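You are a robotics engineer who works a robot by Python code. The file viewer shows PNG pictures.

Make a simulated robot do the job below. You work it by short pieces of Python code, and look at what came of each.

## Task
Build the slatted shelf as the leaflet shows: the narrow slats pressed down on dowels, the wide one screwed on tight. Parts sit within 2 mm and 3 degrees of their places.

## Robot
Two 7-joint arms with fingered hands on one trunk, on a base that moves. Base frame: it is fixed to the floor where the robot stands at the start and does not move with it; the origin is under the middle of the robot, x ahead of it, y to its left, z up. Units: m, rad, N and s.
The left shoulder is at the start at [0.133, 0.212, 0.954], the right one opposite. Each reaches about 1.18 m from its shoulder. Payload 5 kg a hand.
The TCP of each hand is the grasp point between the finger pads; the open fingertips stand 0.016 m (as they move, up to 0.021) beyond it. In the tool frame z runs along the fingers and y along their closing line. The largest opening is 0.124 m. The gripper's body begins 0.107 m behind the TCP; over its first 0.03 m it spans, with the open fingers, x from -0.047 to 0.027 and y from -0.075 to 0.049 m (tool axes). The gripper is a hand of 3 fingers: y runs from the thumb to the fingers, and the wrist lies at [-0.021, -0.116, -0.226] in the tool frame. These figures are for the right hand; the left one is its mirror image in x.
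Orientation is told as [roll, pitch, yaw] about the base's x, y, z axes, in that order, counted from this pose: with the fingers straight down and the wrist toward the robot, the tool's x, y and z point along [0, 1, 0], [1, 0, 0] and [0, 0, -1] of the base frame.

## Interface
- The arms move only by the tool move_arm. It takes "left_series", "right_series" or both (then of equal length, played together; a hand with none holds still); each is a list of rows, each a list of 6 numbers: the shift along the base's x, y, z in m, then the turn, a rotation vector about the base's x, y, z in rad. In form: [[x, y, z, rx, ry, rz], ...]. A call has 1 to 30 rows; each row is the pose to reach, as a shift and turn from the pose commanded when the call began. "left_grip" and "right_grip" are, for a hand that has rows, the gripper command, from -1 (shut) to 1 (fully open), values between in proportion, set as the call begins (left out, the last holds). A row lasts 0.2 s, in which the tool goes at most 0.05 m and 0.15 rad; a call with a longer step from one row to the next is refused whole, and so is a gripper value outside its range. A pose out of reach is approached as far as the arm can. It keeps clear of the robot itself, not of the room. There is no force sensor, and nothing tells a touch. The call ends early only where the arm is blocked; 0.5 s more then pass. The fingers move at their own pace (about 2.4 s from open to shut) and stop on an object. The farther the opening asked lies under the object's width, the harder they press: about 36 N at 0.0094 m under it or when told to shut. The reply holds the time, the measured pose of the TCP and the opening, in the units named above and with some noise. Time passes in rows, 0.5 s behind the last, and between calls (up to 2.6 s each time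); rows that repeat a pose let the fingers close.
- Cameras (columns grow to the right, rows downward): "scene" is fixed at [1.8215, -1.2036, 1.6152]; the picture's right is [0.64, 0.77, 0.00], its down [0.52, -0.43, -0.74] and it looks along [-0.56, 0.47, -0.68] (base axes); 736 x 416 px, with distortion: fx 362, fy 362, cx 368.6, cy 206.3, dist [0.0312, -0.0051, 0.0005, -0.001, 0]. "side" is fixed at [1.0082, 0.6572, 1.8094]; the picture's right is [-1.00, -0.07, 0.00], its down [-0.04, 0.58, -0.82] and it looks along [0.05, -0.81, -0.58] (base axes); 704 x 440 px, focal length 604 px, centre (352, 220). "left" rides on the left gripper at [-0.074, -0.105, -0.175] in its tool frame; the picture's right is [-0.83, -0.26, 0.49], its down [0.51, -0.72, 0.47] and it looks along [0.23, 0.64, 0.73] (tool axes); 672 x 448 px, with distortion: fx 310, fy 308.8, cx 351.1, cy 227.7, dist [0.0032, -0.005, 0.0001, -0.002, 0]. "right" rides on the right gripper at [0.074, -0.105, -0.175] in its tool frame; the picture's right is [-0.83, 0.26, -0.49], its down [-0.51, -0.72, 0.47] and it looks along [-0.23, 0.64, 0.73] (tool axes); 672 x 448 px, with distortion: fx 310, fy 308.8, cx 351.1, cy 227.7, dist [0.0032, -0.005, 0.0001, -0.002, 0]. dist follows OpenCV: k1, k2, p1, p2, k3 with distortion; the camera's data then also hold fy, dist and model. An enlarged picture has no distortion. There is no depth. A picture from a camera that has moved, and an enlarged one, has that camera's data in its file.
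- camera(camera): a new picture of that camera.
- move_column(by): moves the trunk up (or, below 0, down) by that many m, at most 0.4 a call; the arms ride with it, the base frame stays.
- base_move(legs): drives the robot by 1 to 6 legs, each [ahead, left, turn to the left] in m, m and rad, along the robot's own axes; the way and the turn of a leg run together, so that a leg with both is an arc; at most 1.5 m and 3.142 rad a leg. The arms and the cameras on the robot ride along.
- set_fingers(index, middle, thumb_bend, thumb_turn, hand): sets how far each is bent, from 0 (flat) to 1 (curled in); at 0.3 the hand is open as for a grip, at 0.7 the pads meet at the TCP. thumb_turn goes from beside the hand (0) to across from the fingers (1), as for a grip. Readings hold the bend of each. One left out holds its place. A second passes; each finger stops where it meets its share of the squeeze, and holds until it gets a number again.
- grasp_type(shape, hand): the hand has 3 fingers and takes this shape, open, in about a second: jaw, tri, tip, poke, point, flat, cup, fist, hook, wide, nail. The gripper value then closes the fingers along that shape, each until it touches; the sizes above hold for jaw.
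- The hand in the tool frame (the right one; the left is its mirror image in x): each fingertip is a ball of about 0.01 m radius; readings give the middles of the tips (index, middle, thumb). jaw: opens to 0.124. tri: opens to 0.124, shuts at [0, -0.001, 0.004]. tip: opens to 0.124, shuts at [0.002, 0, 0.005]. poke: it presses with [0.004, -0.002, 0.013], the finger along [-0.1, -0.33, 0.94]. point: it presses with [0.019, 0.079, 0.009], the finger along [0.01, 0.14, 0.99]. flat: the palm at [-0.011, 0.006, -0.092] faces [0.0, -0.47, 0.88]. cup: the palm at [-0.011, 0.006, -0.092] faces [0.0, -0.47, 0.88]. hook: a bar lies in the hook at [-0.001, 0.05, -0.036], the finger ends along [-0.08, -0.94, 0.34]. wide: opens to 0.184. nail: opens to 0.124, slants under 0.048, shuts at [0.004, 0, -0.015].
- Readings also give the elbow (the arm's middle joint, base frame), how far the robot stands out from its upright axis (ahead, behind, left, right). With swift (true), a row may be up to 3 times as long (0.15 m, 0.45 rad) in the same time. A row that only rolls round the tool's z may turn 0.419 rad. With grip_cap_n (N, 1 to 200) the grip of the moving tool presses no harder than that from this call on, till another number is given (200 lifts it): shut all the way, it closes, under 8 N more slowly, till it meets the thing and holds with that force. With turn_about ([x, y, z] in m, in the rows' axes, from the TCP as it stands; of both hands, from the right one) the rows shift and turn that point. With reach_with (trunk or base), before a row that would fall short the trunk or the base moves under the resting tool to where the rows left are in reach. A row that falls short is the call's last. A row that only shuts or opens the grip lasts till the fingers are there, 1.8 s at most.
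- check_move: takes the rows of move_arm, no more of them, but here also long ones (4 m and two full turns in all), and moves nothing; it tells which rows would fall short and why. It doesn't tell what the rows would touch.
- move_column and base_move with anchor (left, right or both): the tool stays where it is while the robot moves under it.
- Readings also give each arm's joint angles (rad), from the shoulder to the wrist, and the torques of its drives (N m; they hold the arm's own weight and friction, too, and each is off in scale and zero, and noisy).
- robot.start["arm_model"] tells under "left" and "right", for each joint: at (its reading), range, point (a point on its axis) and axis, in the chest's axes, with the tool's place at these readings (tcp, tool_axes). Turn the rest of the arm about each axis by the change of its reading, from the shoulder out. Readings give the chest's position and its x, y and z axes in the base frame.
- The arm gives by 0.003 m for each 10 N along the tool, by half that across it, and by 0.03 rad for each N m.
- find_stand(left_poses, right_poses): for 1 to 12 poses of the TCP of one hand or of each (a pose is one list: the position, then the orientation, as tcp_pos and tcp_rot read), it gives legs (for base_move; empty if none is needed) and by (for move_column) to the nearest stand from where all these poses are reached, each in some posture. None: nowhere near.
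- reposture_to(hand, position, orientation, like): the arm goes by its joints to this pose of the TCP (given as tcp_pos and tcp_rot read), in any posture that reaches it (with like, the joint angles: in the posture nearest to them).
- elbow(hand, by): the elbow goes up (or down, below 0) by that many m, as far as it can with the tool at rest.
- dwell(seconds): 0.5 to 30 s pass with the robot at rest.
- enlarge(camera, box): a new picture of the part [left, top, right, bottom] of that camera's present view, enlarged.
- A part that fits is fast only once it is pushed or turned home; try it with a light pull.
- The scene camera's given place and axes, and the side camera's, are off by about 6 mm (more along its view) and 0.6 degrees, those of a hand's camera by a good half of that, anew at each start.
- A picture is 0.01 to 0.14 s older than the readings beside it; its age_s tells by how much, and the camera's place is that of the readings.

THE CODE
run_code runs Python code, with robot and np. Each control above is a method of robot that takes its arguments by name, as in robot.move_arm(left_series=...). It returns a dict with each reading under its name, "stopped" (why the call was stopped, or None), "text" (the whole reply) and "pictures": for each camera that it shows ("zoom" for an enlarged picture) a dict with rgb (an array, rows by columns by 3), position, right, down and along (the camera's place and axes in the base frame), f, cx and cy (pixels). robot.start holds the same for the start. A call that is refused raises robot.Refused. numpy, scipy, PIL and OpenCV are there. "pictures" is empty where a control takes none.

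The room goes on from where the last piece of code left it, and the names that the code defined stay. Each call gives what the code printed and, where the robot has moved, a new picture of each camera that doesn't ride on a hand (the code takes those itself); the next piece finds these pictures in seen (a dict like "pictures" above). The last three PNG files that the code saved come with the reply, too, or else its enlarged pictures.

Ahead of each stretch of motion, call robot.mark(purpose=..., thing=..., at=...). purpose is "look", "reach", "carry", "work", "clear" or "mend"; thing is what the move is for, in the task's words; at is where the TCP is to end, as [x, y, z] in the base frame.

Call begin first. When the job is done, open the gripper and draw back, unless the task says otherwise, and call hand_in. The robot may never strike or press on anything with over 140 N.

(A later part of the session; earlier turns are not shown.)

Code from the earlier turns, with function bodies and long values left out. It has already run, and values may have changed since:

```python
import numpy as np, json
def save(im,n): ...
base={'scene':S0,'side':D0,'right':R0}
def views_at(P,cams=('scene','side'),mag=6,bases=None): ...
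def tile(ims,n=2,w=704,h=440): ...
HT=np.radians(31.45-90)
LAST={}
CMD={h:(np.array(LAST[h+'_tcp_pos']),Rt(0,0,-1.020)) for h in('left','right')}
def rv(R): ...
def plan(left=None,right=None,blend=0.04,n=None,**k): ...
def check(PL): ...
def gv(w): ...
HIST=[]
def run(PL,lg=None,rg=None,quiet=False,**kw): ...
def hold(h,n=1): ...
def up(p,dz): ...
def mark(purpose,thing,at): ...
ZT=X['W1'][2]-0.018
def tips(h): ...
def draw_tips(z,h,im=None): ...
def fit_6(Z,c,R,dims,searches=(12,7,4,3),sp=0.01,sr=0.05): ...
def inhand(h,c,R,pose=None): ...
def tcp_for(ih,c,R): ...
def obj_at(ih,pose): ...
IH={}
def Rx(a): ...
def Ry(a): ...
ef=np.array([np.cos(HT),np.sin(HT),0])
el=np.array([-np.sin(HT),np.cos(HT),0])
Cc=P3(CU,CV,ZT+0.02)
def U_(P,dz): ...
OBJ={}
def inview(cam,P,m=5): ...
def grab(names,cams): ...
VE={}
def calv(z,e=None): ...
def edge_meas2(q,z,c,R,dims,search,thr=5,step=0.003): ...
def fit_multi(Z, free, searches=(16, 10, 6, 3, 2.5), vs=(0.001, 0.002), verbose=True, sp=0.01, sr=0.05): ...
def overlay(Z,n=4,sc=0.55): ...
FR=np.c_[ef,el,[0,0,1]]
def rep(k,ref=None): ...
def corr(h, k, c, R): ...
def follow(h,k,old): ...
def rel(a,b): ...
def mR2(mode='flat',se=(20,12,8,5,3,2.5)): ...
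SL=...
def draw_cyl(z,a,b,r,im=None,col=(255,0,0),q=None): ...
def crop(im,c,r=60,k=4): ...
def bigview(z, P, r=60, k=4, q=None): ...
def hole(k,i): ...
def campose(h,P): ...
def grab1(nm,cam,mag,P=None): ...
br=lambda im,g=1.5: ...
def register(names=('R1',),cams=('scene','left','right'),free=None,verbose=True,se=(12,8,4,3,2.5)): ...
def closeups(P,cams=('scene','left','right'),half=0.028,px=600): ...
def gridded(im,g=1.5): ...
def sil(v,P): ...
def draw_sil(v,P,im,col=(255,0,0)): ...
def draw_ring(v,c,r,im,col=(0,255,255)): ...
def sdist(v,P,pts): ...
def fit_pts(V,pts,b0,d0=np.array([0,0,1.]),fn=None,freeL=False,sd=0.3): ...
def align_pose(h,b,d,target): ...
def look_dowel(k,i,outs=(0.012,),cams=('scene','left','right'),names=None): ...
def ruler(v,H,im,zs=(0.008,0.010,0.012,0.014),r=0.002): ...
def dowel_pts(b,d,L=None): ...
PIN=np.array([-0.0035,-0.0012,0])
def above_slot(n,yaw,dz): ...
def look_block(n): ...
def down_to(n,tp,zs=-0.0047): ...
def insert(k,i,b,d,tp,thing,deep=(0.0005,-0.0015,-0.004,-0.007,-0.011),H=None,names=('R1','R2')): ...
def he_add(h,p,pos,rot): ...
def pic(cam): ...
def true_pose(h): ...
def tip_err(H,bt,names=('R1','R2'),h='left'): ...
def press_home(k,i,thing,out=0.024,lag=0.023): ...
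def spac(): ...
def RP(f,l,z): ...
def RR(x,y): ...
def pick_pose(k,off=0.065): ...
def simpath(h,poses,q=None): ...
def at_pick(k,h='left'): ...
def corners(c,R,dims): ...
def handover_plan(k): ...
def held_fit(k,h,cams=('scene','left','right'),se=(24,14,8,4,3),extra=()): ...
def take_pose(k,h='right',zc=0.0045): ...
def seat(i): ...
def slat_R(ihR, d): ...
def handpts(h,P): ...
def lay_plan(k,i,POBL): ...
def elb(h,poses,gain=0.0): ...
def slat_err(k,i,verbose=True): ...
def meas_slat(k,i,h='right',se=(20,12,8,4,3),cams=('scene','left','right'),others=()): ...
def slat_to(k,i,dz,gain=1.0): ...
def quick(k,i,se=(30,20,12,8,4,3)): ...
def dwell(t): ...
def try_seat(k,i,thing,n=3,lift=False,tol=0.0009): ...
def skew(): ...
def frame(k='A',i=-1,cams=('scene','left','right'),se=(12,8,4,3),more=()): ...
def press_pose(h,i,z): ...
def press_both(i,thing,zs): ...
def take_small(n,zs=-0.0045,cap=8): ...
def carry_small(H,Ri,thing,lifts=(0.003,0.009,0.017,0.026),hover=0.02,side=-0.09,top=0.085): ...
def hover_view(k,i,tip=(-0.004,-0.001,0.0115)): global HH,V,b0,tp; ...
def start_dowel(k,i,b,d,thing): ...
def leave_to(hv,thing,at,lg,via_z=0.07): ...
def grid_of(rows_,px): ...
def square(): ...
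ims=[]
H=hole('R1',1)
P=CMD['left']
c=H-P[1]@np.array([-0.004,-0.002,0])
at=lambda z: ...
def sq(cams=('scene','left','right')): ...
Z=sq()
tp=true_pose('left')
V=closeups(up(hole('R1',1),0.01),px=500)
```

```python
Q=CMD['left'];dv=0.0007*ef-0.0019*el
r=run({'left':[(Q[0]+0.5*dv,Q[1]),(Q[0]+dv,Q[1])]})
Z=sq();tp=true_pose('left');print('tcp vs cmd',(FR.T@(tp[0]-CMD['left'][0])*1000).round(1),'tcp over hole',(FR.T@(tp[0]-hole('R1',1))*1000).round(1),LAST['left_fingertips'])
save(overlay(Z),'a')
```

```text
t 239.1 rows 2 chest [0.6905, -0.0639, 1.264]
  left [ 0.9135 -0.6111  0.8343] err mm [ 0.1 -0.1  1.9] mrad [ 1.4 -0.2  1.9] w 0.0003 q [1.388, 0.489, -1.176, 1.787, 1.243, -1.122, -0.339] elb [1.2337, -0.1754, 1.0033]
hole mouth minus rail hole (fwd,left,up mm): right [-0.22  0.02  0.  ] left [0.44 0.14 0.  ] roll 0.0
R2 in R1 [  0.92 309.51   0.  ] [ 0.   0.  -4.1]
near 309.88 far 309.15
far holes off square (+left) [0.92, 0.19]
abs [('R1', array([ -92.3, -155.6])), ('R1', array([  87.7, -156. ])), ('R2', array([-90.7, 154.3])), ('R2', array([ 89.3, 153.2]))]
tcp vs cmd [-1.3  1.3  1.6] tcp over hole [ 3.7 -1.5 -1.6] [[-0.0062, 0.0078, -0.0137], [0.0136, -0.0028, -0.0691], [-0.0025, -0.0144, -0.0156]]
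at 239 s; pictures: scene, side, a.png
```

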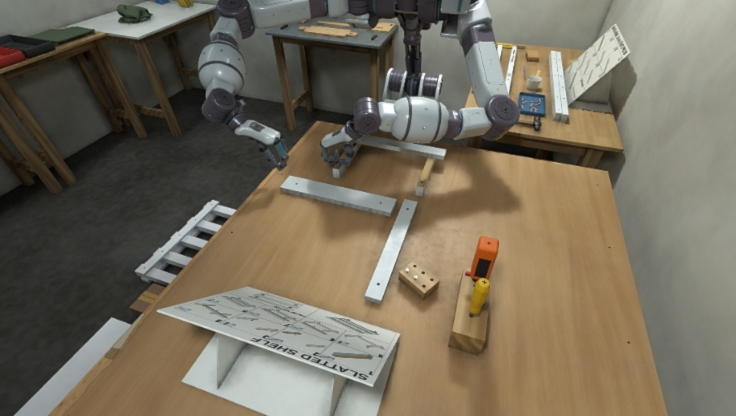

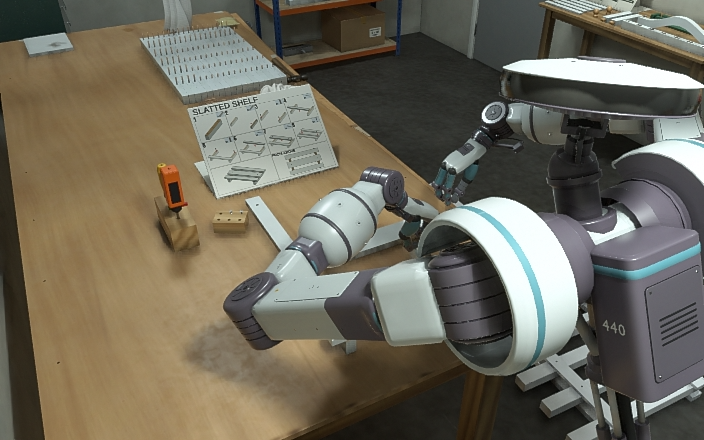

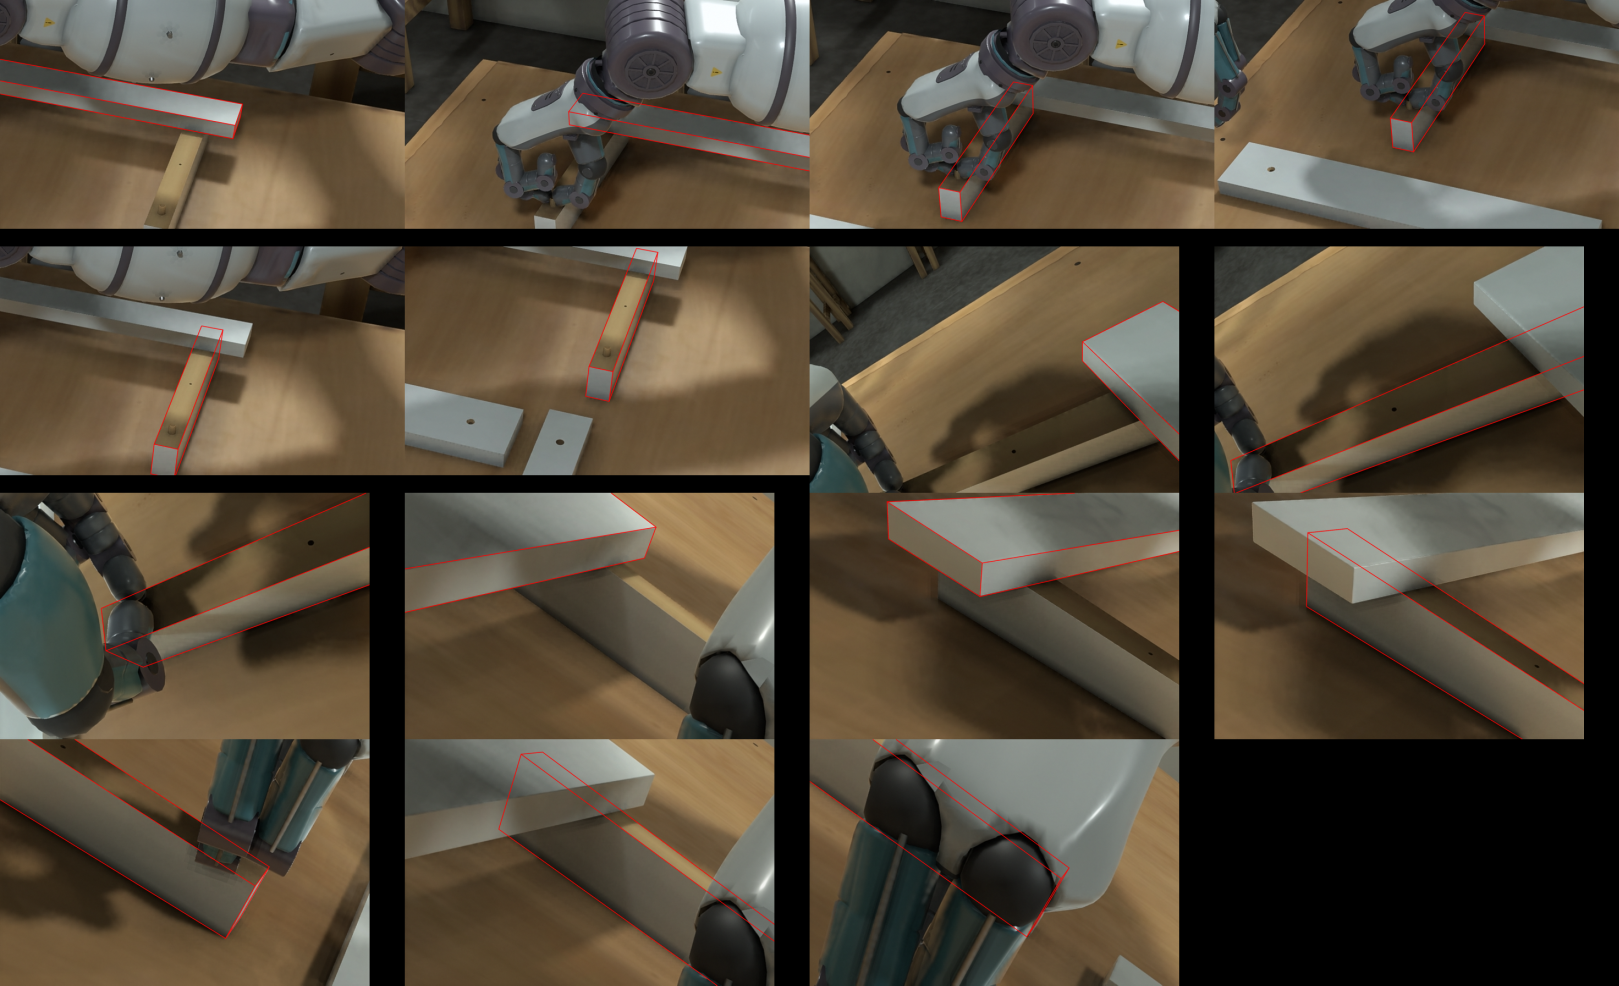

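```python
Q=CMD['left'];dv=-0.0011*el
r=run({'left':[(Q[0]+dv,Q[1])]})
Z=sq();tp=true_pose('left');print('tcp vs cmd',(FR.T@(tp[0]-CMD['left'][0])*1000).round(1),'tcp over hole',(FR.T@(tp[0]-hole('R1',1))*1000).round(1),LAST['left_fingertips'])
save(np.zeros((10,10,3),np.uint8),'a')
```

```text
t 239.8 rows 1 chest [0.6906, -0.064, 1.264]
  left [ 0.9115 -0.6102  0.835 ] err mm [-1.   1.4  2.6] mrad [ 1.4 -0.2  1.9] w 0.0004 q [1.386, 0.485, -1.176, 1.787, 1.241, -1.122, -0.337] elb [1.2333, -0.1738, 1.0053]
hole mouth minus rail hole (fwd,left,up mm): right [-0.02 -0.07  0.  ] left [ 0.65 -0.02  0.  ] roll 0.0
R2 in R1 [ -1.77 310.12   0.  ] [0.  0.  2.1]
near 309.94 far 310.32
far holes off square (+left) [-0.64, -0.26]
abs [('R1', array([ -91.8, -156. ])), ('R1', array([  88.2, -157.6])), ('R2', array([-90.9, 153.9])), ('R2', array([ 89.1, 152.7]))]
tcp vs cmd [-0.3  1.   1.8] tcp over hole [ 4.2 -1.2 -1.4] [[-0.0062, 0.0078, -0.0137], [0.0136, -0.0028, -0.0691], [-0.0025, -0.0144, -0.0156]]
at 240 s; pictures: scene, side, a.png
```

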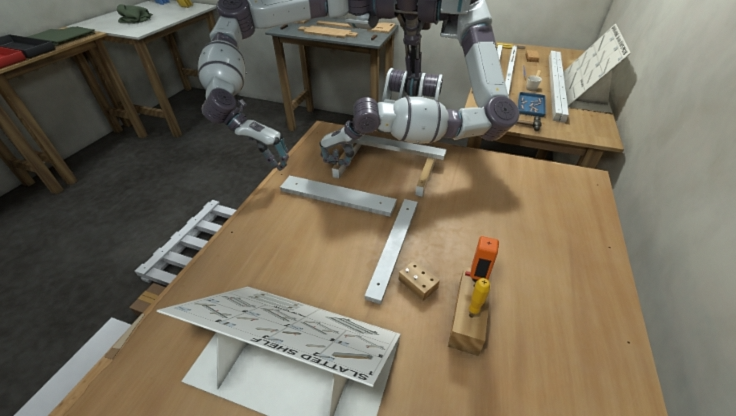

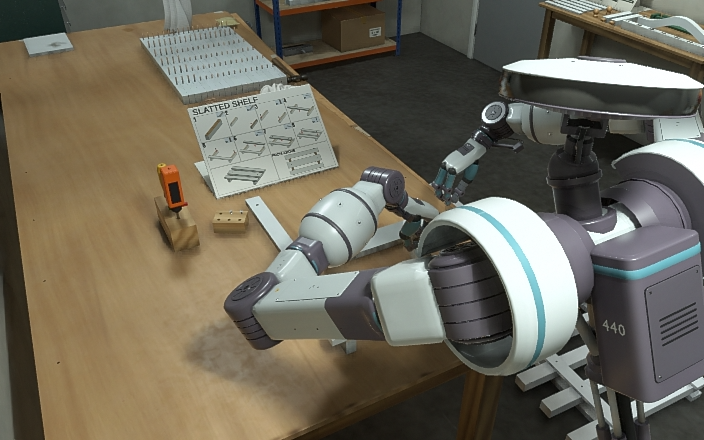

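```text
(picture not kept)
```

```python
for k in('B','W','blk'): o=OBJ[k];print(k,(FR.T@(o['c']-Cc)).round(4),(FR.T@o['R'][:,0]).round(3),o['dims'],o['R'][2,2])
T=pick_pose('B');print((FR.T@(T[0]-Cc)).round(4),np.degrees(np.arctan2(T[1][1,1],T[1][0,1])),np.degrees(HT))
print({k:(FR.T@(v-Cc)).round(4) for k,v in SL.items()})
print('stand',FR.T@(np.r_[0.665,-0.02,0]-Cc))
```

```text
B [ 0.3658  0.1364 -0.0111] [ 1.    -0.001  0.   ] [0.4   0.045 0.018] 1.0
W [ 0.2106 -0.1105 -0.011 ] [0. 1. 0.] [0.4   0.07  0.018] 1.0
blk [ 0.4738  0.2352 -0.002 ] [0.505 0.863 0.   ] [0.0899 0.0598 0.0359] 1.0
[ 0.3008  0.1364 -0.0028] -148.5809614357107 -58.55
{'D1': array([0.4457, 0.2169, 0.0159]), 'D2': array([0.4608, 0.2428, 0.0159]), 'D3': array([0.476 , 0.2687, 0.0159]), 'S1': array([0.4716, 0.2018, 0.0159]), 'S2': array([0.4867, 0.2277, 0.0159]), 'D4': array([0.5019, 0.2535, 0.0159])}
stand [-0.5411 -0.0623 -0.8156]
at 240 s; pictures: none, as the robot has not moved
```

```python
P=CMD['left'];T=pick_pose('B')
mark('clear','right rail',up(P[0],0.03))
r=run({'left':[P,P,U_(P,0.004),U_(P,0.012),U_(P,0.024)]},lg=gv(0.022),quiet=True)
PL=plan(left=[U_(P,0.075),U_(T,0.10),U_(T,0.06)],blend=0.04,v0=0.015,v1=0.008);check(PL);eb=elb('left',PL['left']);print(eb[:,2].min(),eb[:,3].min())
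mark('reach','second narrow slat',T[0]);r=run(PL)
r=robot.grasp_type(shape='jaw',hand='left');LAST.update({k:v for k,v in r.items() if k not in('pictures','text')});print(r['left_width'],r['left_fingertips'])
Z=sq(('scene','right'));tp,Z=at_pick('B')
H=hole('R1',1);V=closeups(up(H,0.006),('scene','right'),half=0.012,px=500)
ims=[]
for v in V:
    im=gridded(v['rgb'])
    draw_ring(v,H,0.004,im);draw_ring(v,up(H,0.010),0.0027,im,(255,0,0));ims.append(im)
save(overlay(Z),'b')
```

```text
12 rows: every row is in reach
left fingertips at the last pose, as now bent (base frame): [[1.253, -0.641, 0.887], [1.284, -0.643, 0.93], [1.291, -0.62, 0.89]]
1.02 0.59
t 245.0 rows 12 chest [0.6901, -0.0631, 1.2632]
  left [ 1.2745 -0.6348  0.8706] err mm [ 0.7 -0.2 -2.2] mrad [2.  2.4 5.2] w 0.0216 q [1.545, 0.593, -0.99, 1.122, 1.689, -1.401, -1.204] elb [1.2872, -0.1622, 1.0799]
0.1174 [[-0.007, 0.0688, 0.0047], [0.0158, 0.068, 0.0048], [-0.0004, -0.0703, 0.0031]]
hole mouth minus rail hole (fwd,left,up mm): right [-0.34  0.29  0.  ] left [-0.35  0.21  0.  ] roll 0.0
R2 in R1 [ -0.5  309.59   0.  ] [ 0.   0.  -5.5]
near 310.08 far 309.10
far holes off square (+left) [-0.3, -1.28]
abs [('R1', array([ -92.6, -156. ])), ('R1', array([  87.4, -157.9])), ('R2', array([-89.8, 154.1])), ('R2', array([ 90.2, 151.2]))]
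B moved [-0.1  0.4  0.  -0.  -0.  -0.2] sd [ 0.07  0.1  10.   50.   50.    0.29]
 view left [-0.2  0.2  0.2 -2.2 -0.2 -0.1]
  [('sc', 'B', 133, 194), ('sc', 'B', 153, 170), ('le', 'B', 116, 128), ('le', 'B', 147, 151)]
tcp vs cmd [ 1.2  0.4 -0.9] [-0.   4.2  4.9] obj in tool [64.5  1.2 67.2]
at 246 s; pictures: scene, side, b.png
```

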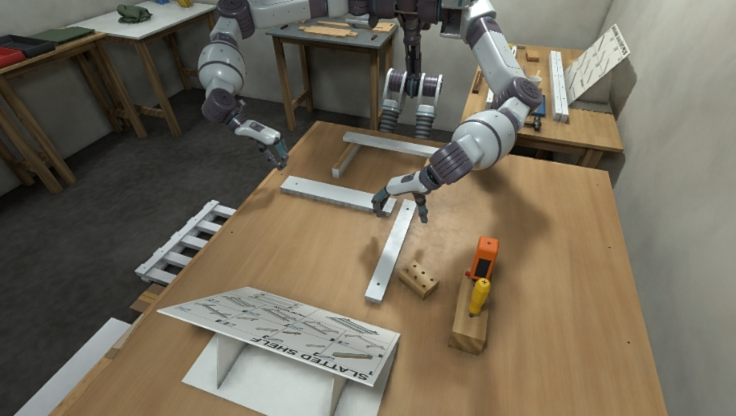

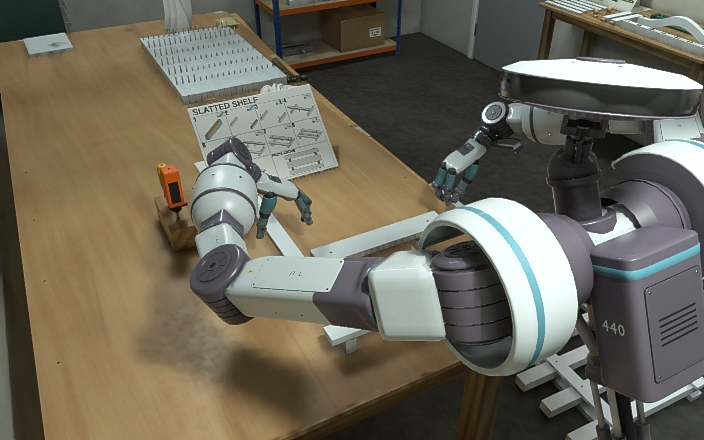

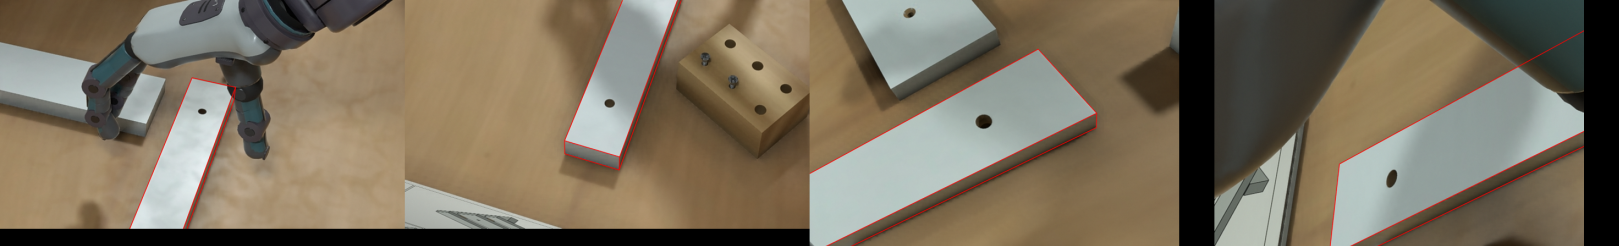

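```python
T=pick_pose('B');bias=tp[0]-CMD['left'][0];T=(T[0]-np.r_[0.6*bias[:2],0.0005],T[1])
PL=plan(left=[T],v0=0.006,v1=0.004,acc=0.003,n=7);r=run(PL,lg=gv(0.066),grip_cap_n=200)
tp,Z=at_pick('B');print('tcp z over table',(tp[0][2]-ZT)*1000)
ims=[br(draw_tips(z,'left')) for z in views_at(tp[0],('scene',),mag=6)];save(tile(ims+[br(base['left']['rgb'])]),'a')
```

```text
t 247.8 rows 7 chest [0.69, -0.0631, 1.2632]
  left [ 1.2713 -0.6348  0.8132] err mm [-1.7 -0.4  0.9] mrad [2.  2.4 5.4] w 0.0651 q [1.484, 0.564, -0.986, 1.068, 1.662, -1.356, -1.267] elb [1.2699, -0.1601, 1.0548]
B moved [-0.  -0.2  0.   0.   0.  -0. ] sd [ 0.08  0.11 10.   50.   50.    0.36]
 view left [ 0.2 -0.3 -1.3 -1.4 -1.4  0.9]
  [('sc', 'B', 102, 130), ('sc', 'B', 149, 162), ('le', 'B', 117, 143), ('le', 'B', 114, 118)]
tcp vs cmd [-0.7  0.7  0.3] [1.7 2.8 4.5] obj in tool [66.3 -0.6  7.9]
tcp z over table 17.028137932765365
at 248 s; pictures: scene, side, a.png
```

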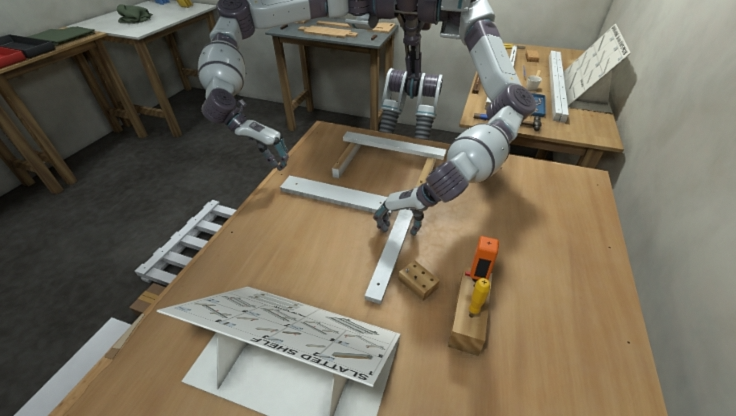

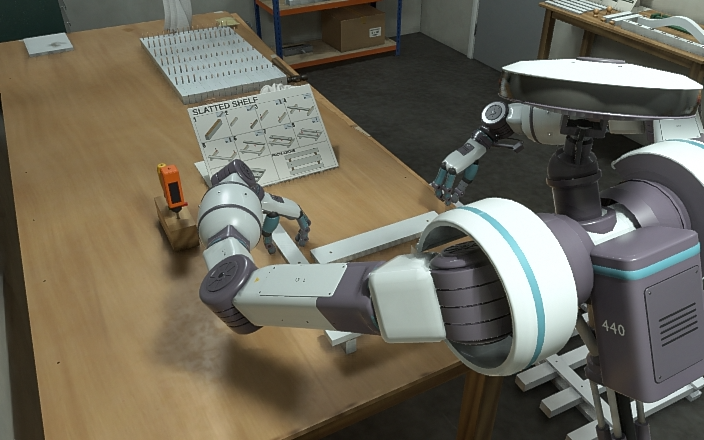

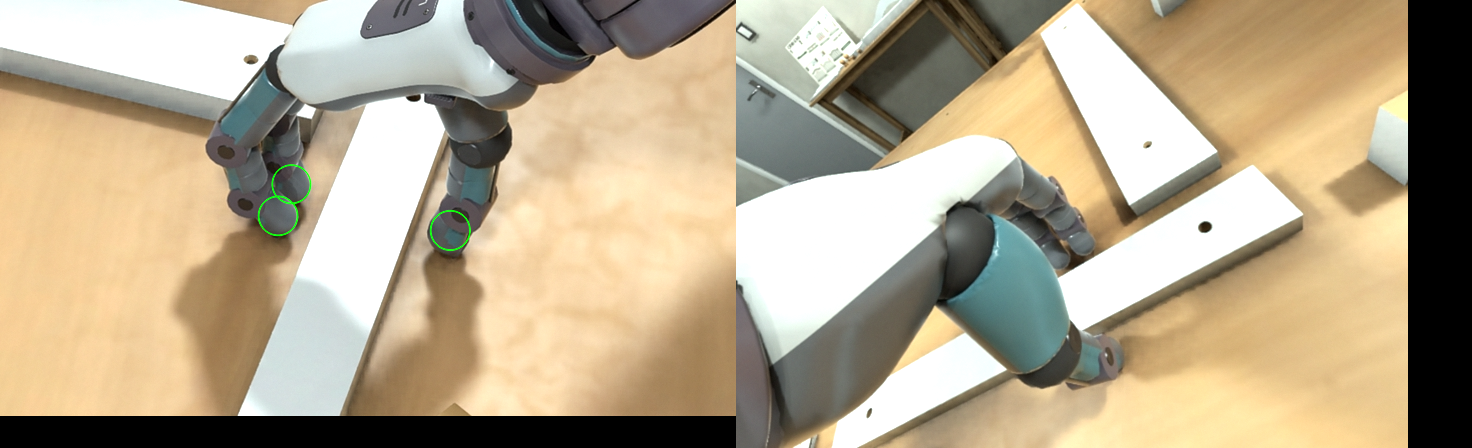

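```python
P=U_(CMD['left'],-0.002)
r=run({'left':[P]*6},lg=-1);print(r['left_fingertips'])
mark('carry','second narrow slat',up(P[0],0.045))
tp,Z=at_pick('B');IH['left']=inhand('left',OBJ['B']['c'],OBJ['B']['R'],tp)
r=run(plan(left=[U_(P,0.047)],v0=0.006,v1=0.008,acc=0.006))
Z=held_fit('B','left',cams=('scene','left'));save(overlay(Z),'a')
PL,HL=handover_plan('B')
for h in PL: print(h,elb(h,PL[h])[:,2:].T)
```

```text
t 249.5 rows 6 chest [0.6898, -0.063, 1.2632]
  left [ 1.2715 -0.6348  0.8102] err mm [-1.5 -0.4 -0.1] mrad [2.  2.4 5.4] w 0.0385 q [1.482, 0.564, -0.984, 1.066, 1.662, -1.354, -1.269] elb [1.2706, -0.1645, 1.0508]
[[-0.0091, 0.0259, 0.0054], [0.0158, 0.0266, 0.0045], [-0.0006, -0.033, 0.0031]]
B moved [ 0.3  0.4 -0.  -0.   0.   0. ] sd [ 0.08  0.11 10.   50.   50.    0.36]
 view left [-0.1 -1.  -1.3 -0.5 -0.7  0.9]
  [('sc', 'B', 97, 122), ('sc', 'B', 147, 163), ('le', 'B', 130, 142), ('le', 'B', 112, 117)]
tcp vs cmd [-1.   0.7  1.4] [0.8 4.2 6.2] obj in tool [66.3 -1.2  7. ]
t 250.8 rows 4 chest [0.6905, -0.064, 1.2629]
  left [ 1.2739 -0.6332  0.8577] err mm [0.9 1.2 0.4] mrad [3.2 4.3 5.4] w 0.0344 q [1.524, 0.586, -0.986, 1.112, 1.681, -1.395, -1.216] elb [1.2785, -0.1622, 1.0724]
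B moved [-1.5  1.9 -6.1 60.4 41.4 -2.6] sd [0.37 0.38 0.67 2.19 2.28 0.53]
 view left [ 1.3 -0.7 -0.3  0.9 -1.5 -0. ]
  [('sc', 'B', 104, 112), ('sc', 'B', 203, 203), ('le', 'B', 145, 153), ('le', 'B', 132, 132)]
in left [65.9 -0.2 12.4] [0.998 0.009 0.068] [ 0.068 -0.001 -0.998]
20 rows: every row is in reach
left fingertips at the last pose, as now bent (base frame): [[1.072, -0.553, 1.264], [1.073, -0.553, 1.241], [1.044, -0.502, 1.257]]
right fingertips at the last pose, as now bent (base frame): [[1.012, -0.575, 1.201], [1.011, -0.575, 1.177], [0.996, -0.55, 1.192]]
low [0.85 0.88 0.92 0.95 0.96 0.96 0.97 0.97 0.98 0.98 0.98 0.98 0.97 0.97 0.97 0.97 0.97 0.98 0.99 0.99] 
driver [0.24 0.24 0.24 0.23 0.21 0.2  0.19 0.19 0.19 0.21 0.23 0.25 0.29 0.33 0.37 0.41 0.45 0.49 0.52 0.53] 
right hand [0.47 0.47 0.47 0.45 0.43 0.4  0.38 0.36 0.34 0.33 0.31 0.3  0.27 0.25 0.22 0.19 0.16 0.11 0.08 0.06]
left [[1.08 1.09 1.1  1.11 1.12 1.12 1.12 1.11 1.11 1.11 1.11 1.11 1.1  1.1  1.11 1.12 1.14 1.16 1.18 1.17]
 [0.6  0.58 0.55 0.52 0.52 0.54 0.57 0.61 0.66 0.73 0.73 0.71 0.7  0.69 0.61 0.52 0.43 0.36 0.3  0.27]]
right [[1.22 1.24 1.25 1.26 1.27 1.26 1.26 1.26 1.26 1.25 1.23 1.22 1.21 1.2  1.19 1.18 1.18 1.18 1.18 1.19]
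 [0.4  0.4  0.4  0.37 0.3  0.24 0.17 0.11 0.05 0.   0.   0.   0.   0.   0.   0.   0.   0.   0.   0.  ]]
at 251 s; pictures: scene, side, a.png
```

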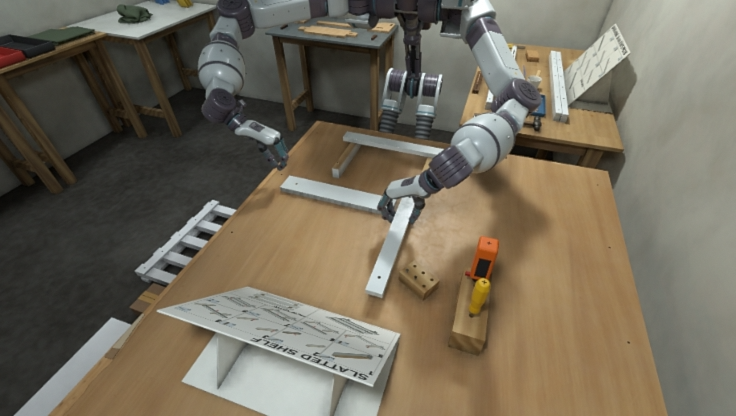

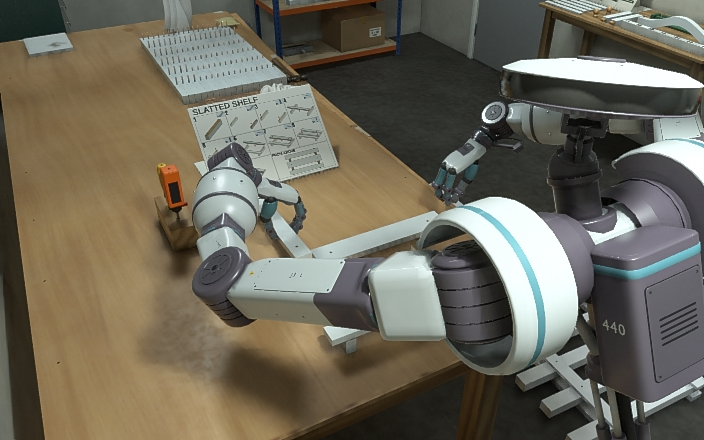

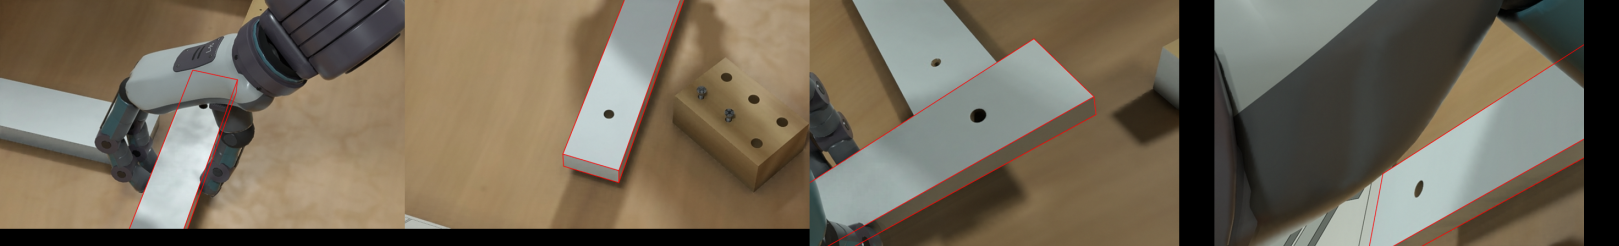

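```python
for L,C in HIST:
    if 0.02<L.get('left_width',0)<0.06 and L['clock']>100: print(L['clock'],L['left_width'],L['left_fingertips'],L.get('right_width'),np.round(C['left'][0],3))
base['left']=pic('left')
V=closeups(true_pose('left')[0],('scene','left','right'),half=0.06,px=600);save(grid_of([[br(v['rgb']) for v in V]],600),'a')
```

```text
127.8 0.0587 [[-0.0081, 0.0389, 0.0044], [0.0151, 0.0391, 0.0049], [-0.0011, -0.0405, 0.0034]] 0.0512 [ 1.189 -0.437  0.82 ]
132.0 0.0429 [[-0.0081, 0.028, 0.0046], [0.015, 0.029, 0.005], [-0.0006, -0.0342, 0.0031]] 0.0512 [ 1.321 -0.412  0.811]
133.2 0.0358 [[-0.0096, 0.027, 0.0034], [0.0156, 0.0278, 0.0045], [0.0001, -0.0321, 0.0029]] 0.0512 [ 1.321 -0.412  0.856]
138.4 0.0361 [[-0.0078, 0.0267, 0.0038], [0.0162, 0.0269, 0.0045], [0.0001, -0.0321, 0.0029]] 0.0698 [ 1.063 -0.529  1.257]
141.8 0.0361 [[-0.0078, 0.0267, 0.0038], [0.0162, 0.0269, 0.0045], [0.0001, -0.0321, 0.0029]] 0.0698 [ 1.063 -0.529  1.257]
143.9 0.0359 [[-0.0078, 0.0267, 0.0038], [0.0162, 0.0269, 0.0045], [0.0001, -0.0321, 0.0029]] 0.0364 [ 1.063 -0.529  1.257]
188.2 0.0217 [[-0.0049, 0.0181, -0.015], [0.0134, -0.0039, -0.0571], [-0.0035, -0.0235, -0.0165]] 0.0067 [ 1.451 -0.714  0.853]
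189.5 0.021 [[-0.0049, 0.0206, -0.0156], [0.0134, -0.0047, -0.056], [-0.0026, -0.0213, -0.0169]] 0.0067 [ 1.451 -0.713  0.826]
208.8 0.0209 [[-0.0051, 0.0203, -0.0147], [0.0137, -0.0045, -0.0579], [-0.0024, -0.0203, -0.017]] 0.0067 [ 1.42  -0.713  0.853]
209.8 0.0209 [[-0.0051, 0.0203, -0.0147], [0.0137, -0.0045, -0.0579], [-0.0024, -0.0203, -0.017]] 0.0067 [ 1.419 -0.715  0.827]
242.2 0.0216 [[-0.0035, 0.0208, -0.0136], [0.0133, -0.0033, -0.0569], [-0.0036, -0.022, -0.0169]] 0.0067 [ 0.912 -0.612  0.856]
245.0 0.0216 [[-0.0035, 0.0208, -0.0136], [0.0133, -0.0033, -0.0569], [-0.0036, -0.022, -0.0169]] 0.0067 [ 1.274 -0.635  0.873]
249.5 0.0385 [[-0.0091, 0.0259, 0.0054], [0.0158, 0.0266, 0.0045], [-0.0006, -0.033, 0.0031]] 0.0067 [ 1.273 -0.634  0.81 ]
250.8 0.0344 [[-0.0078, 0.0264, 0.0054], [0.0157, 0.0264, 0.004], [0.0004, -0.0326, 0.0038]] 0.0067 [ 1.273 -0.634  0.857]
at 251 s; pictures: a.png
```

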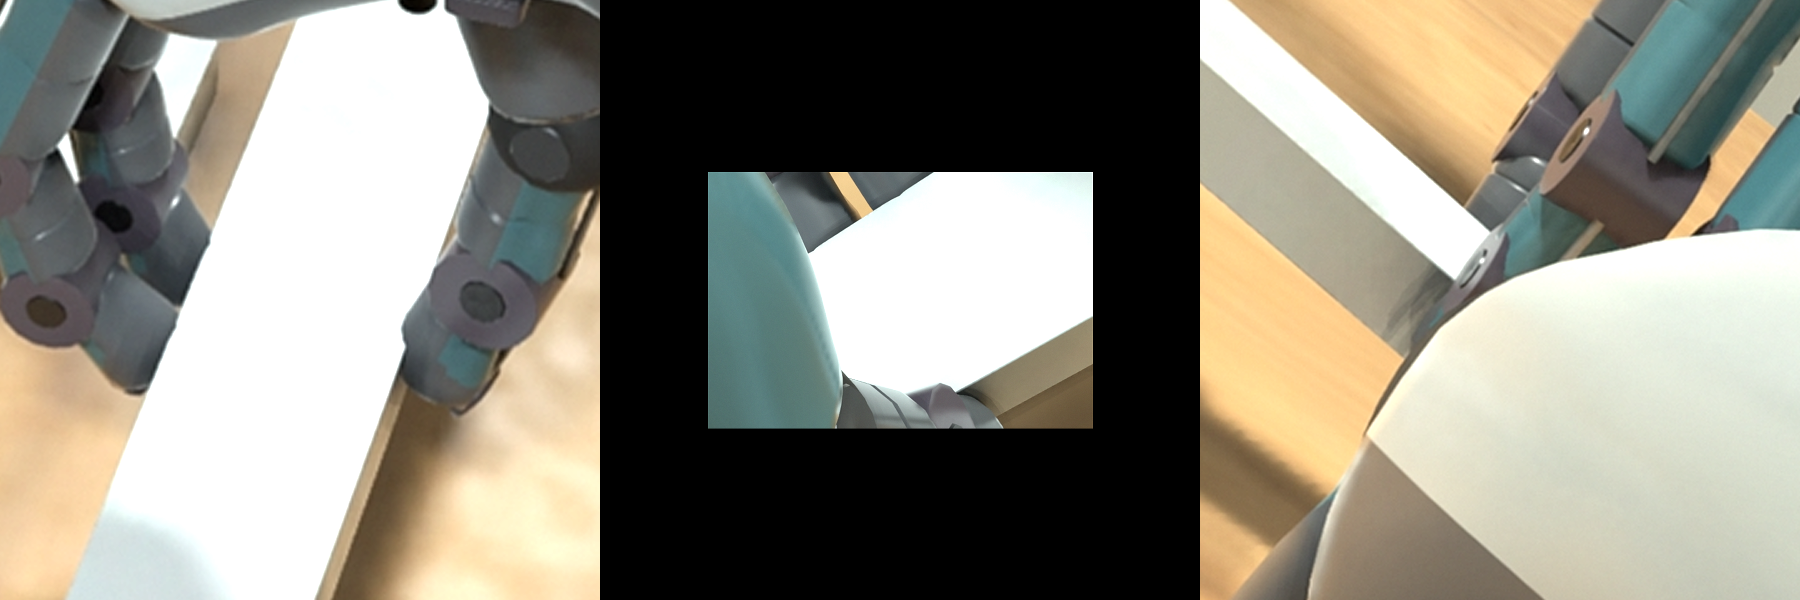

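```python
mark('carry','second narrow slat',HL[0]);r=run(PL,rg=gv(0.072))
Z=held_fit('B','left');save(overlay(Z),'a')
TK=take_pose('B');tp=true_pose('right');print('to go',(tp[1].T@(TK[0]-tp[0])*1000).round(1),(rv(tp[1].T@TK[1])*1000).round(1),'bias',((tp[0]-CMD['right'][0])*1000).round(1),(rv(tp[1]@CMD['right'][1].T)*1000).round(1))
```

```text
t 255.4 rows 20 chest [0.6906, -0.064, 1.2624]
  left [ 1.0633 -0.5286  1.2561] err mm [ 0.1 -0.3 -0.4] mrad [-1.   3.9  1.1] w 0.0333 q [1.485, 1.182, -0.963, 2.241, 1.248, -0.267, 1.766] elb [1.3476, 0.0979, 1.1653]
  right [ 0.9998 -0.5651  1.1933] err mm [-1.6  0.1  1.3] mrad [1.3 1.7 2.9] w 0.071 q [1.937, 1.08, -1.677, 2.251, 2.588, 0.279, 0.422] elb [0.3042, -0.6204, 1.2285]
B moved [  1.1   2.6  -1.   19.  -13.3  -0.1] sd [0.47 0.43 0.47 0.97 1.09 1.29]
 view left [ 0.8  0.  -1.4 -2.3 -0.   2.9]
 view right [-1.2  0.9 -0.2 -1.7 -0.3  0.2]
  [('sc', 'B', 121, 131), ('sc', 'B', 170, 173), ('le', 'B', 123, 146), ('le', 'B', 105, 145), ('ri', 'B', 152, 156), ('ri', 'B', 108, 141)]
in left [66.8 -1.1 10.5] [0.999 0.002 0.045] [ 0.045  0.001 -0.999]
to go [-2.4  2.6 62. ] [-1.7 18.   7.6] bias [-1.8  2.1  1. ] [2.1 2.  2.8]
at 255 s; pictures: scene, side, a.png
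```

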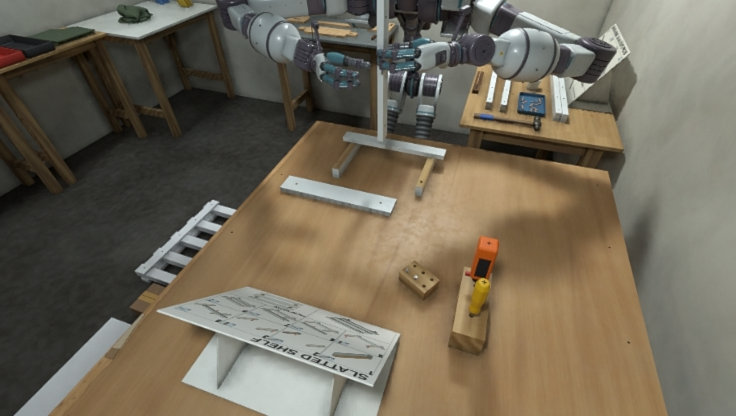

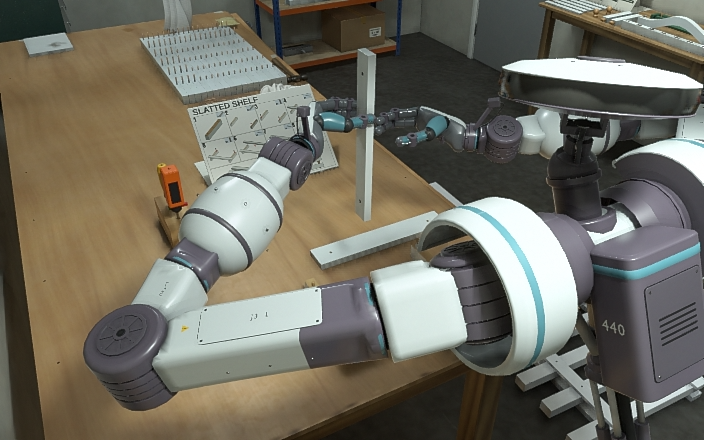

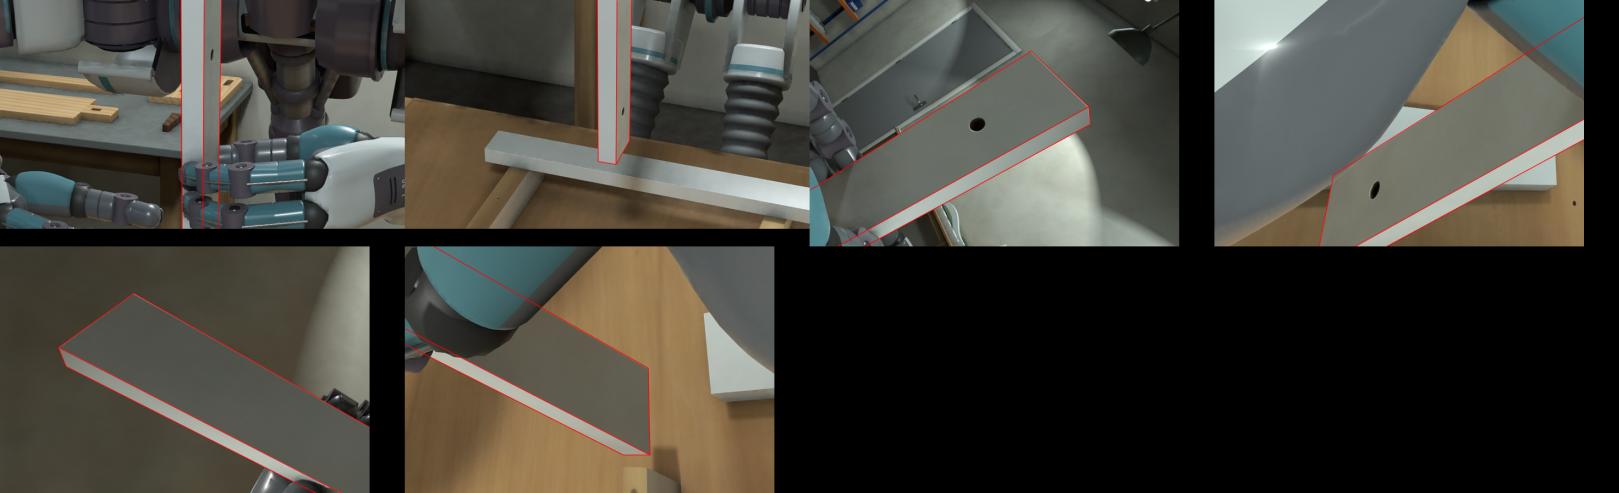

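```python
VEk=dict(VE);Zs=sq(('scene',));VE.update(VEk)
TKc=(TK[0]-0.7*(tp[0]-CMD['right'][0]),TK[1])
PL=plan(right=[TKc],v0=0.012,v1=0.004,acc=0.008);check(PL)
mark('reach','second narrow slat',TK[0]);r=run(PL)
Z=held_fit('B','left',se=(12,8,4,3));tp=true_pose('right');ih=inhand('right',OBJ['B']['c'],OBJ['B']['R'],tp);print((ih[0]*1000).round(1),ih[1].round(3))
V=closeups(tp[0],('scene','side'),half=0.1,px=600);save(grid_of([[br(v['rgb']) for v in V]],600),'a')
```

```text
hole mouth minus rail hole (fwd,left,up mm): right [0.02 0.04 0.  ] left [0.51 0.13 0.  ] roll 0.0
R2 in R1 [ -1.19 309.45   0.  ] [ 0.   0.  -5.2]
near 309.91 far 308.98
far holes off square (+left) [-0.41, -1.34]
abs [('R1', array([ -92.7, -155.9])), ('R1', array([  87.3, -157.8])), ('R2', array([-90.6, 154. ])), ('R2', array([ 89.4, 151.1]))]
4 rows: every row is in reach
right fingertips at the last pose, as now bent (base frame): [[1.083, -0.571, 1.199], [1.083, -0.571, 1.174], [1.033, -0.492, 1.191]]
t 256.6 rows 4 chest [0.6909, -0.064, 1.2625]
  right [ 1.0545 -0.5341  1.1876] err mm [-0.5  0.1 -2.2] mrad [-1.2  3.   2.8] w 0.071 q [1.963, 0.935, -1.724, 2.236, 2.653, 0.41, 0.377] elb [0.3723, -0.6459, 1.227]
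B moved [-0.4  0.5  0.6 -2.1  1.3  2.1] sd [0.46 0.42 0.46 0.97 1.09 1.29]
 view left [ 1.4  0.1 -1.5 -3.8 -1.4  0.2]
 view right [ 0.2  0.1 -0.4 -0.6 -3.4 -1.9]
  [('sc', 'B', 125, 132), ('sc', 'B', 169, 174), ('le', 'B', 123, 144), ('le', 'B', 111, 147), ('ri', 'B', 150, 166), ('ri', 'B', 109, 146)]
in left [66.9 -1.1 10.4] [0.999 0.002 0.044] [ 0.044  0.002 -0.999]
[ 0.  -1.5  3.9] [[-1.    -0.004  0.004]
 [ 0.004 -1.     0.001]
 [ 0.004  0.001  1.   ]]
at 257 s; pictures: scene, side, a.png
```

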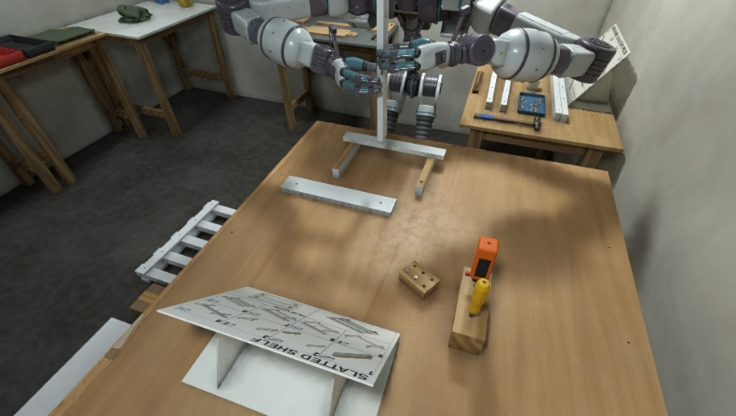

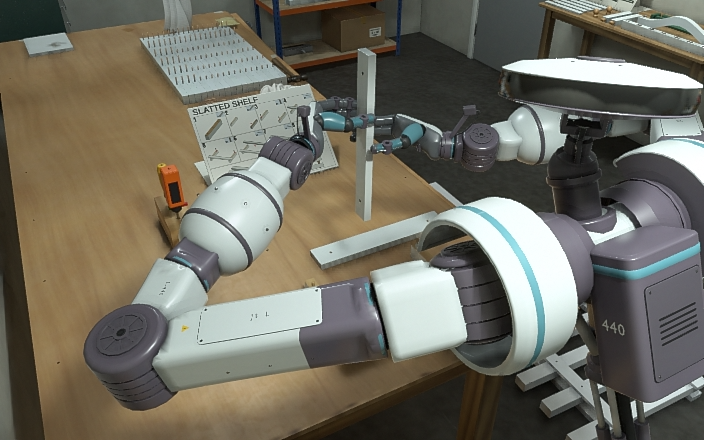

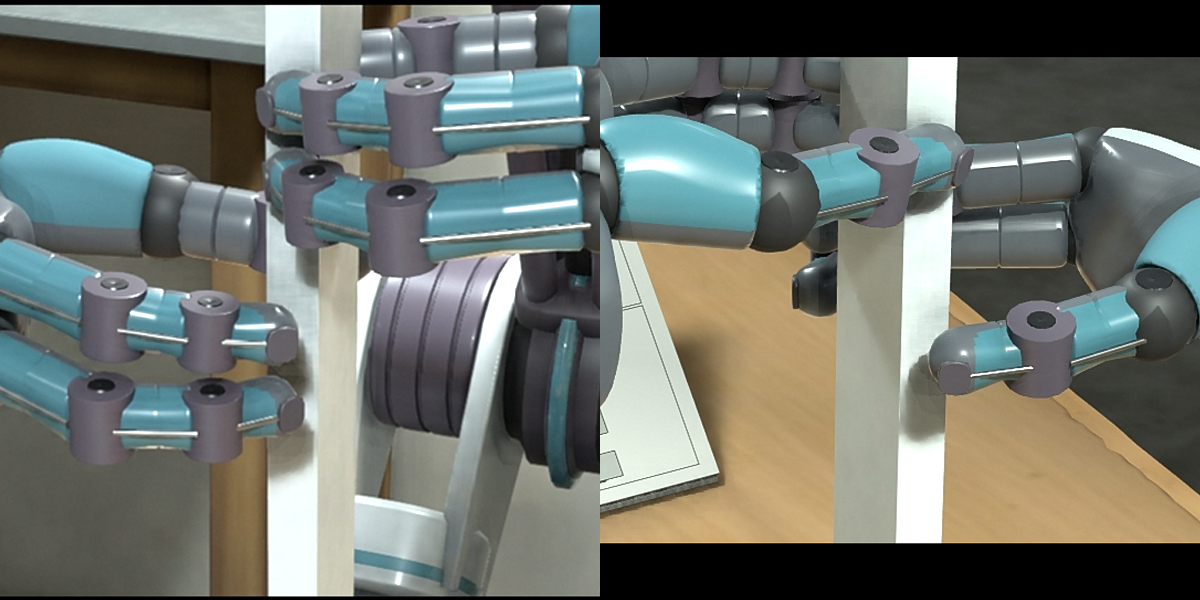

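```python
mark('carry','second narrow slat',CMD['right'][0])
r=run(hold('right'),rg=gv(0.039),grip_cap_n=200);print(r['right_fingertips'])
Z=held_fit('B','left',se=(12,8,4,3));tp=true_pose('right');ih=inhand('right',OBJ['B']['c'],OBJ['B']['R'],tp);print((ih[0]*1000).round(1),ih[1].round(3))
for L,C in HIST:
    if 0.02<L.get('right_width',0)<0.05 and L['clock']>140: print(L['clock'],L['right_width'],L['right_fingertips'])
```

```text
t 258.1 rows 1 chest [0.6906, -0.0641, 1.2625]
  right [ 1.0541 -0.5338  1.1877] err mm [-0.9  0.4 -2.1] mrad [-2.9  1.9  2.8] w 0.0392 q [1.963, 0.935, -1.724, 2.236, 2.653, 0.412, 0.377] elb [0.3725, -0.6464, 1.2282]
[[0.0077, 0.0287, 0.0054], [-0.0152, 0.0296, 0.0054], [0.0, -0.0295, 0.0028]]
B moved [  0.4  -2.4   1.4 -26.7 -10.3   5.5] sd [0.46 0.42 0.46 0.98 1.08 1.28]
 view left [ 0.5  0.4 -0.8 -4.1 -1.2  1.2]
 view right [ 0.  -0.  -0.4 -1.2 -2.6 -1.2]
  [('sc', 'B', 126, 134), ('sc', 'B', 163, 167), ('le', 'B', 126, 149), ('le', 'B', 125, 151), ('ri', 'B', 148, 163), ('ri', 'B', 109, 135)]
in left [67.1  0.8 10.6] [0.998 0.028 0.047] [ 0.047 -0.002 -0.999]
[-0.2  1.1  3.7] [[-1.    -0.03  -0.001]
 [ 0.03  -1.    -0.003]
 [-0.001 -0.003  1.   ]]
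143.9 0.0364 [[0.0082, 0.028, 0.0049], [-0.016, 0.0277, 0.0056], [-0.0008, -0.0308, 0.0026]]
145.6 0.0359 [[0.009, 0.0266, 0.0054], [-0.0156, 0.0281, 0.0057], [-0.0012, -0.0309, 0.0035]]
151.2 0.0351 [[0.0074, 0.0287, 0.0056], [-0.0165, 0.0281, 0.0054], [-0.0004, -0.0301, 0.0026]]
152.3 0.0351 [[0.0074, 0.0287, 0.0056], [-0.0165, 0.0281, 0.0054], [-0.0004, -0.0301, 0.0026]]
152.9 0.0347 [[0.0097, 0.0271, 0.0045], [-0.0151, 0.0277, 0.0049], [-0.0012, -0.0305, 0.0028]]
153.8 0.0347 [[0.0097, 0.0271, 0.0045], [-0.0151, 0.0277, 0.0049], [-0.0012, -0.0305, 0.0028]]
156.0 0.0409 [[0.0087, 0.0298, 0.0053], [-0.0157, 0.0295, 0.0053], [0.0006, -0.0341, 0.0039]]
159.3 0.0408 [[0.0087, 0.0295, 0.005], [-0.0158, 0.0288, 0.005], [0.0005, -0.0333, 0.004]]
160.0 0.0413 [[0.0087, 0.0295, 0.005], [-0.0158, 0.0288, 0.005], [0.0006, -0.0314, 0.0028]]
161.5 0.0413 [[0.0087, 0.0295, 0.005], [-0.0158, 0.0288, 0.005], [0.0006, -0.0314, 0.0028]]
163.1 0.0408 [[0.0095, 0.0289, 0.0049], [-0.0158, 0.0288, 0.005], [0.0003, -0.0332, 0.0025]]
163.7 0.0411 [[0.0095, 0.0289, 0.0049], [-0.0161, 0.0287, 0.0036], [0.0014, -0.0333, 0.0038]]
258.1 0.0392 [[0.0077, 0.0287, 0.0054], [-0.0152, 0.0296, 0.0054], [0.0, -0.0295, 0.0028]]
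at 258 s; pictures: scene, side, 2123_zoom.png, 2125_zoom.png, 2126_zoom.png
```

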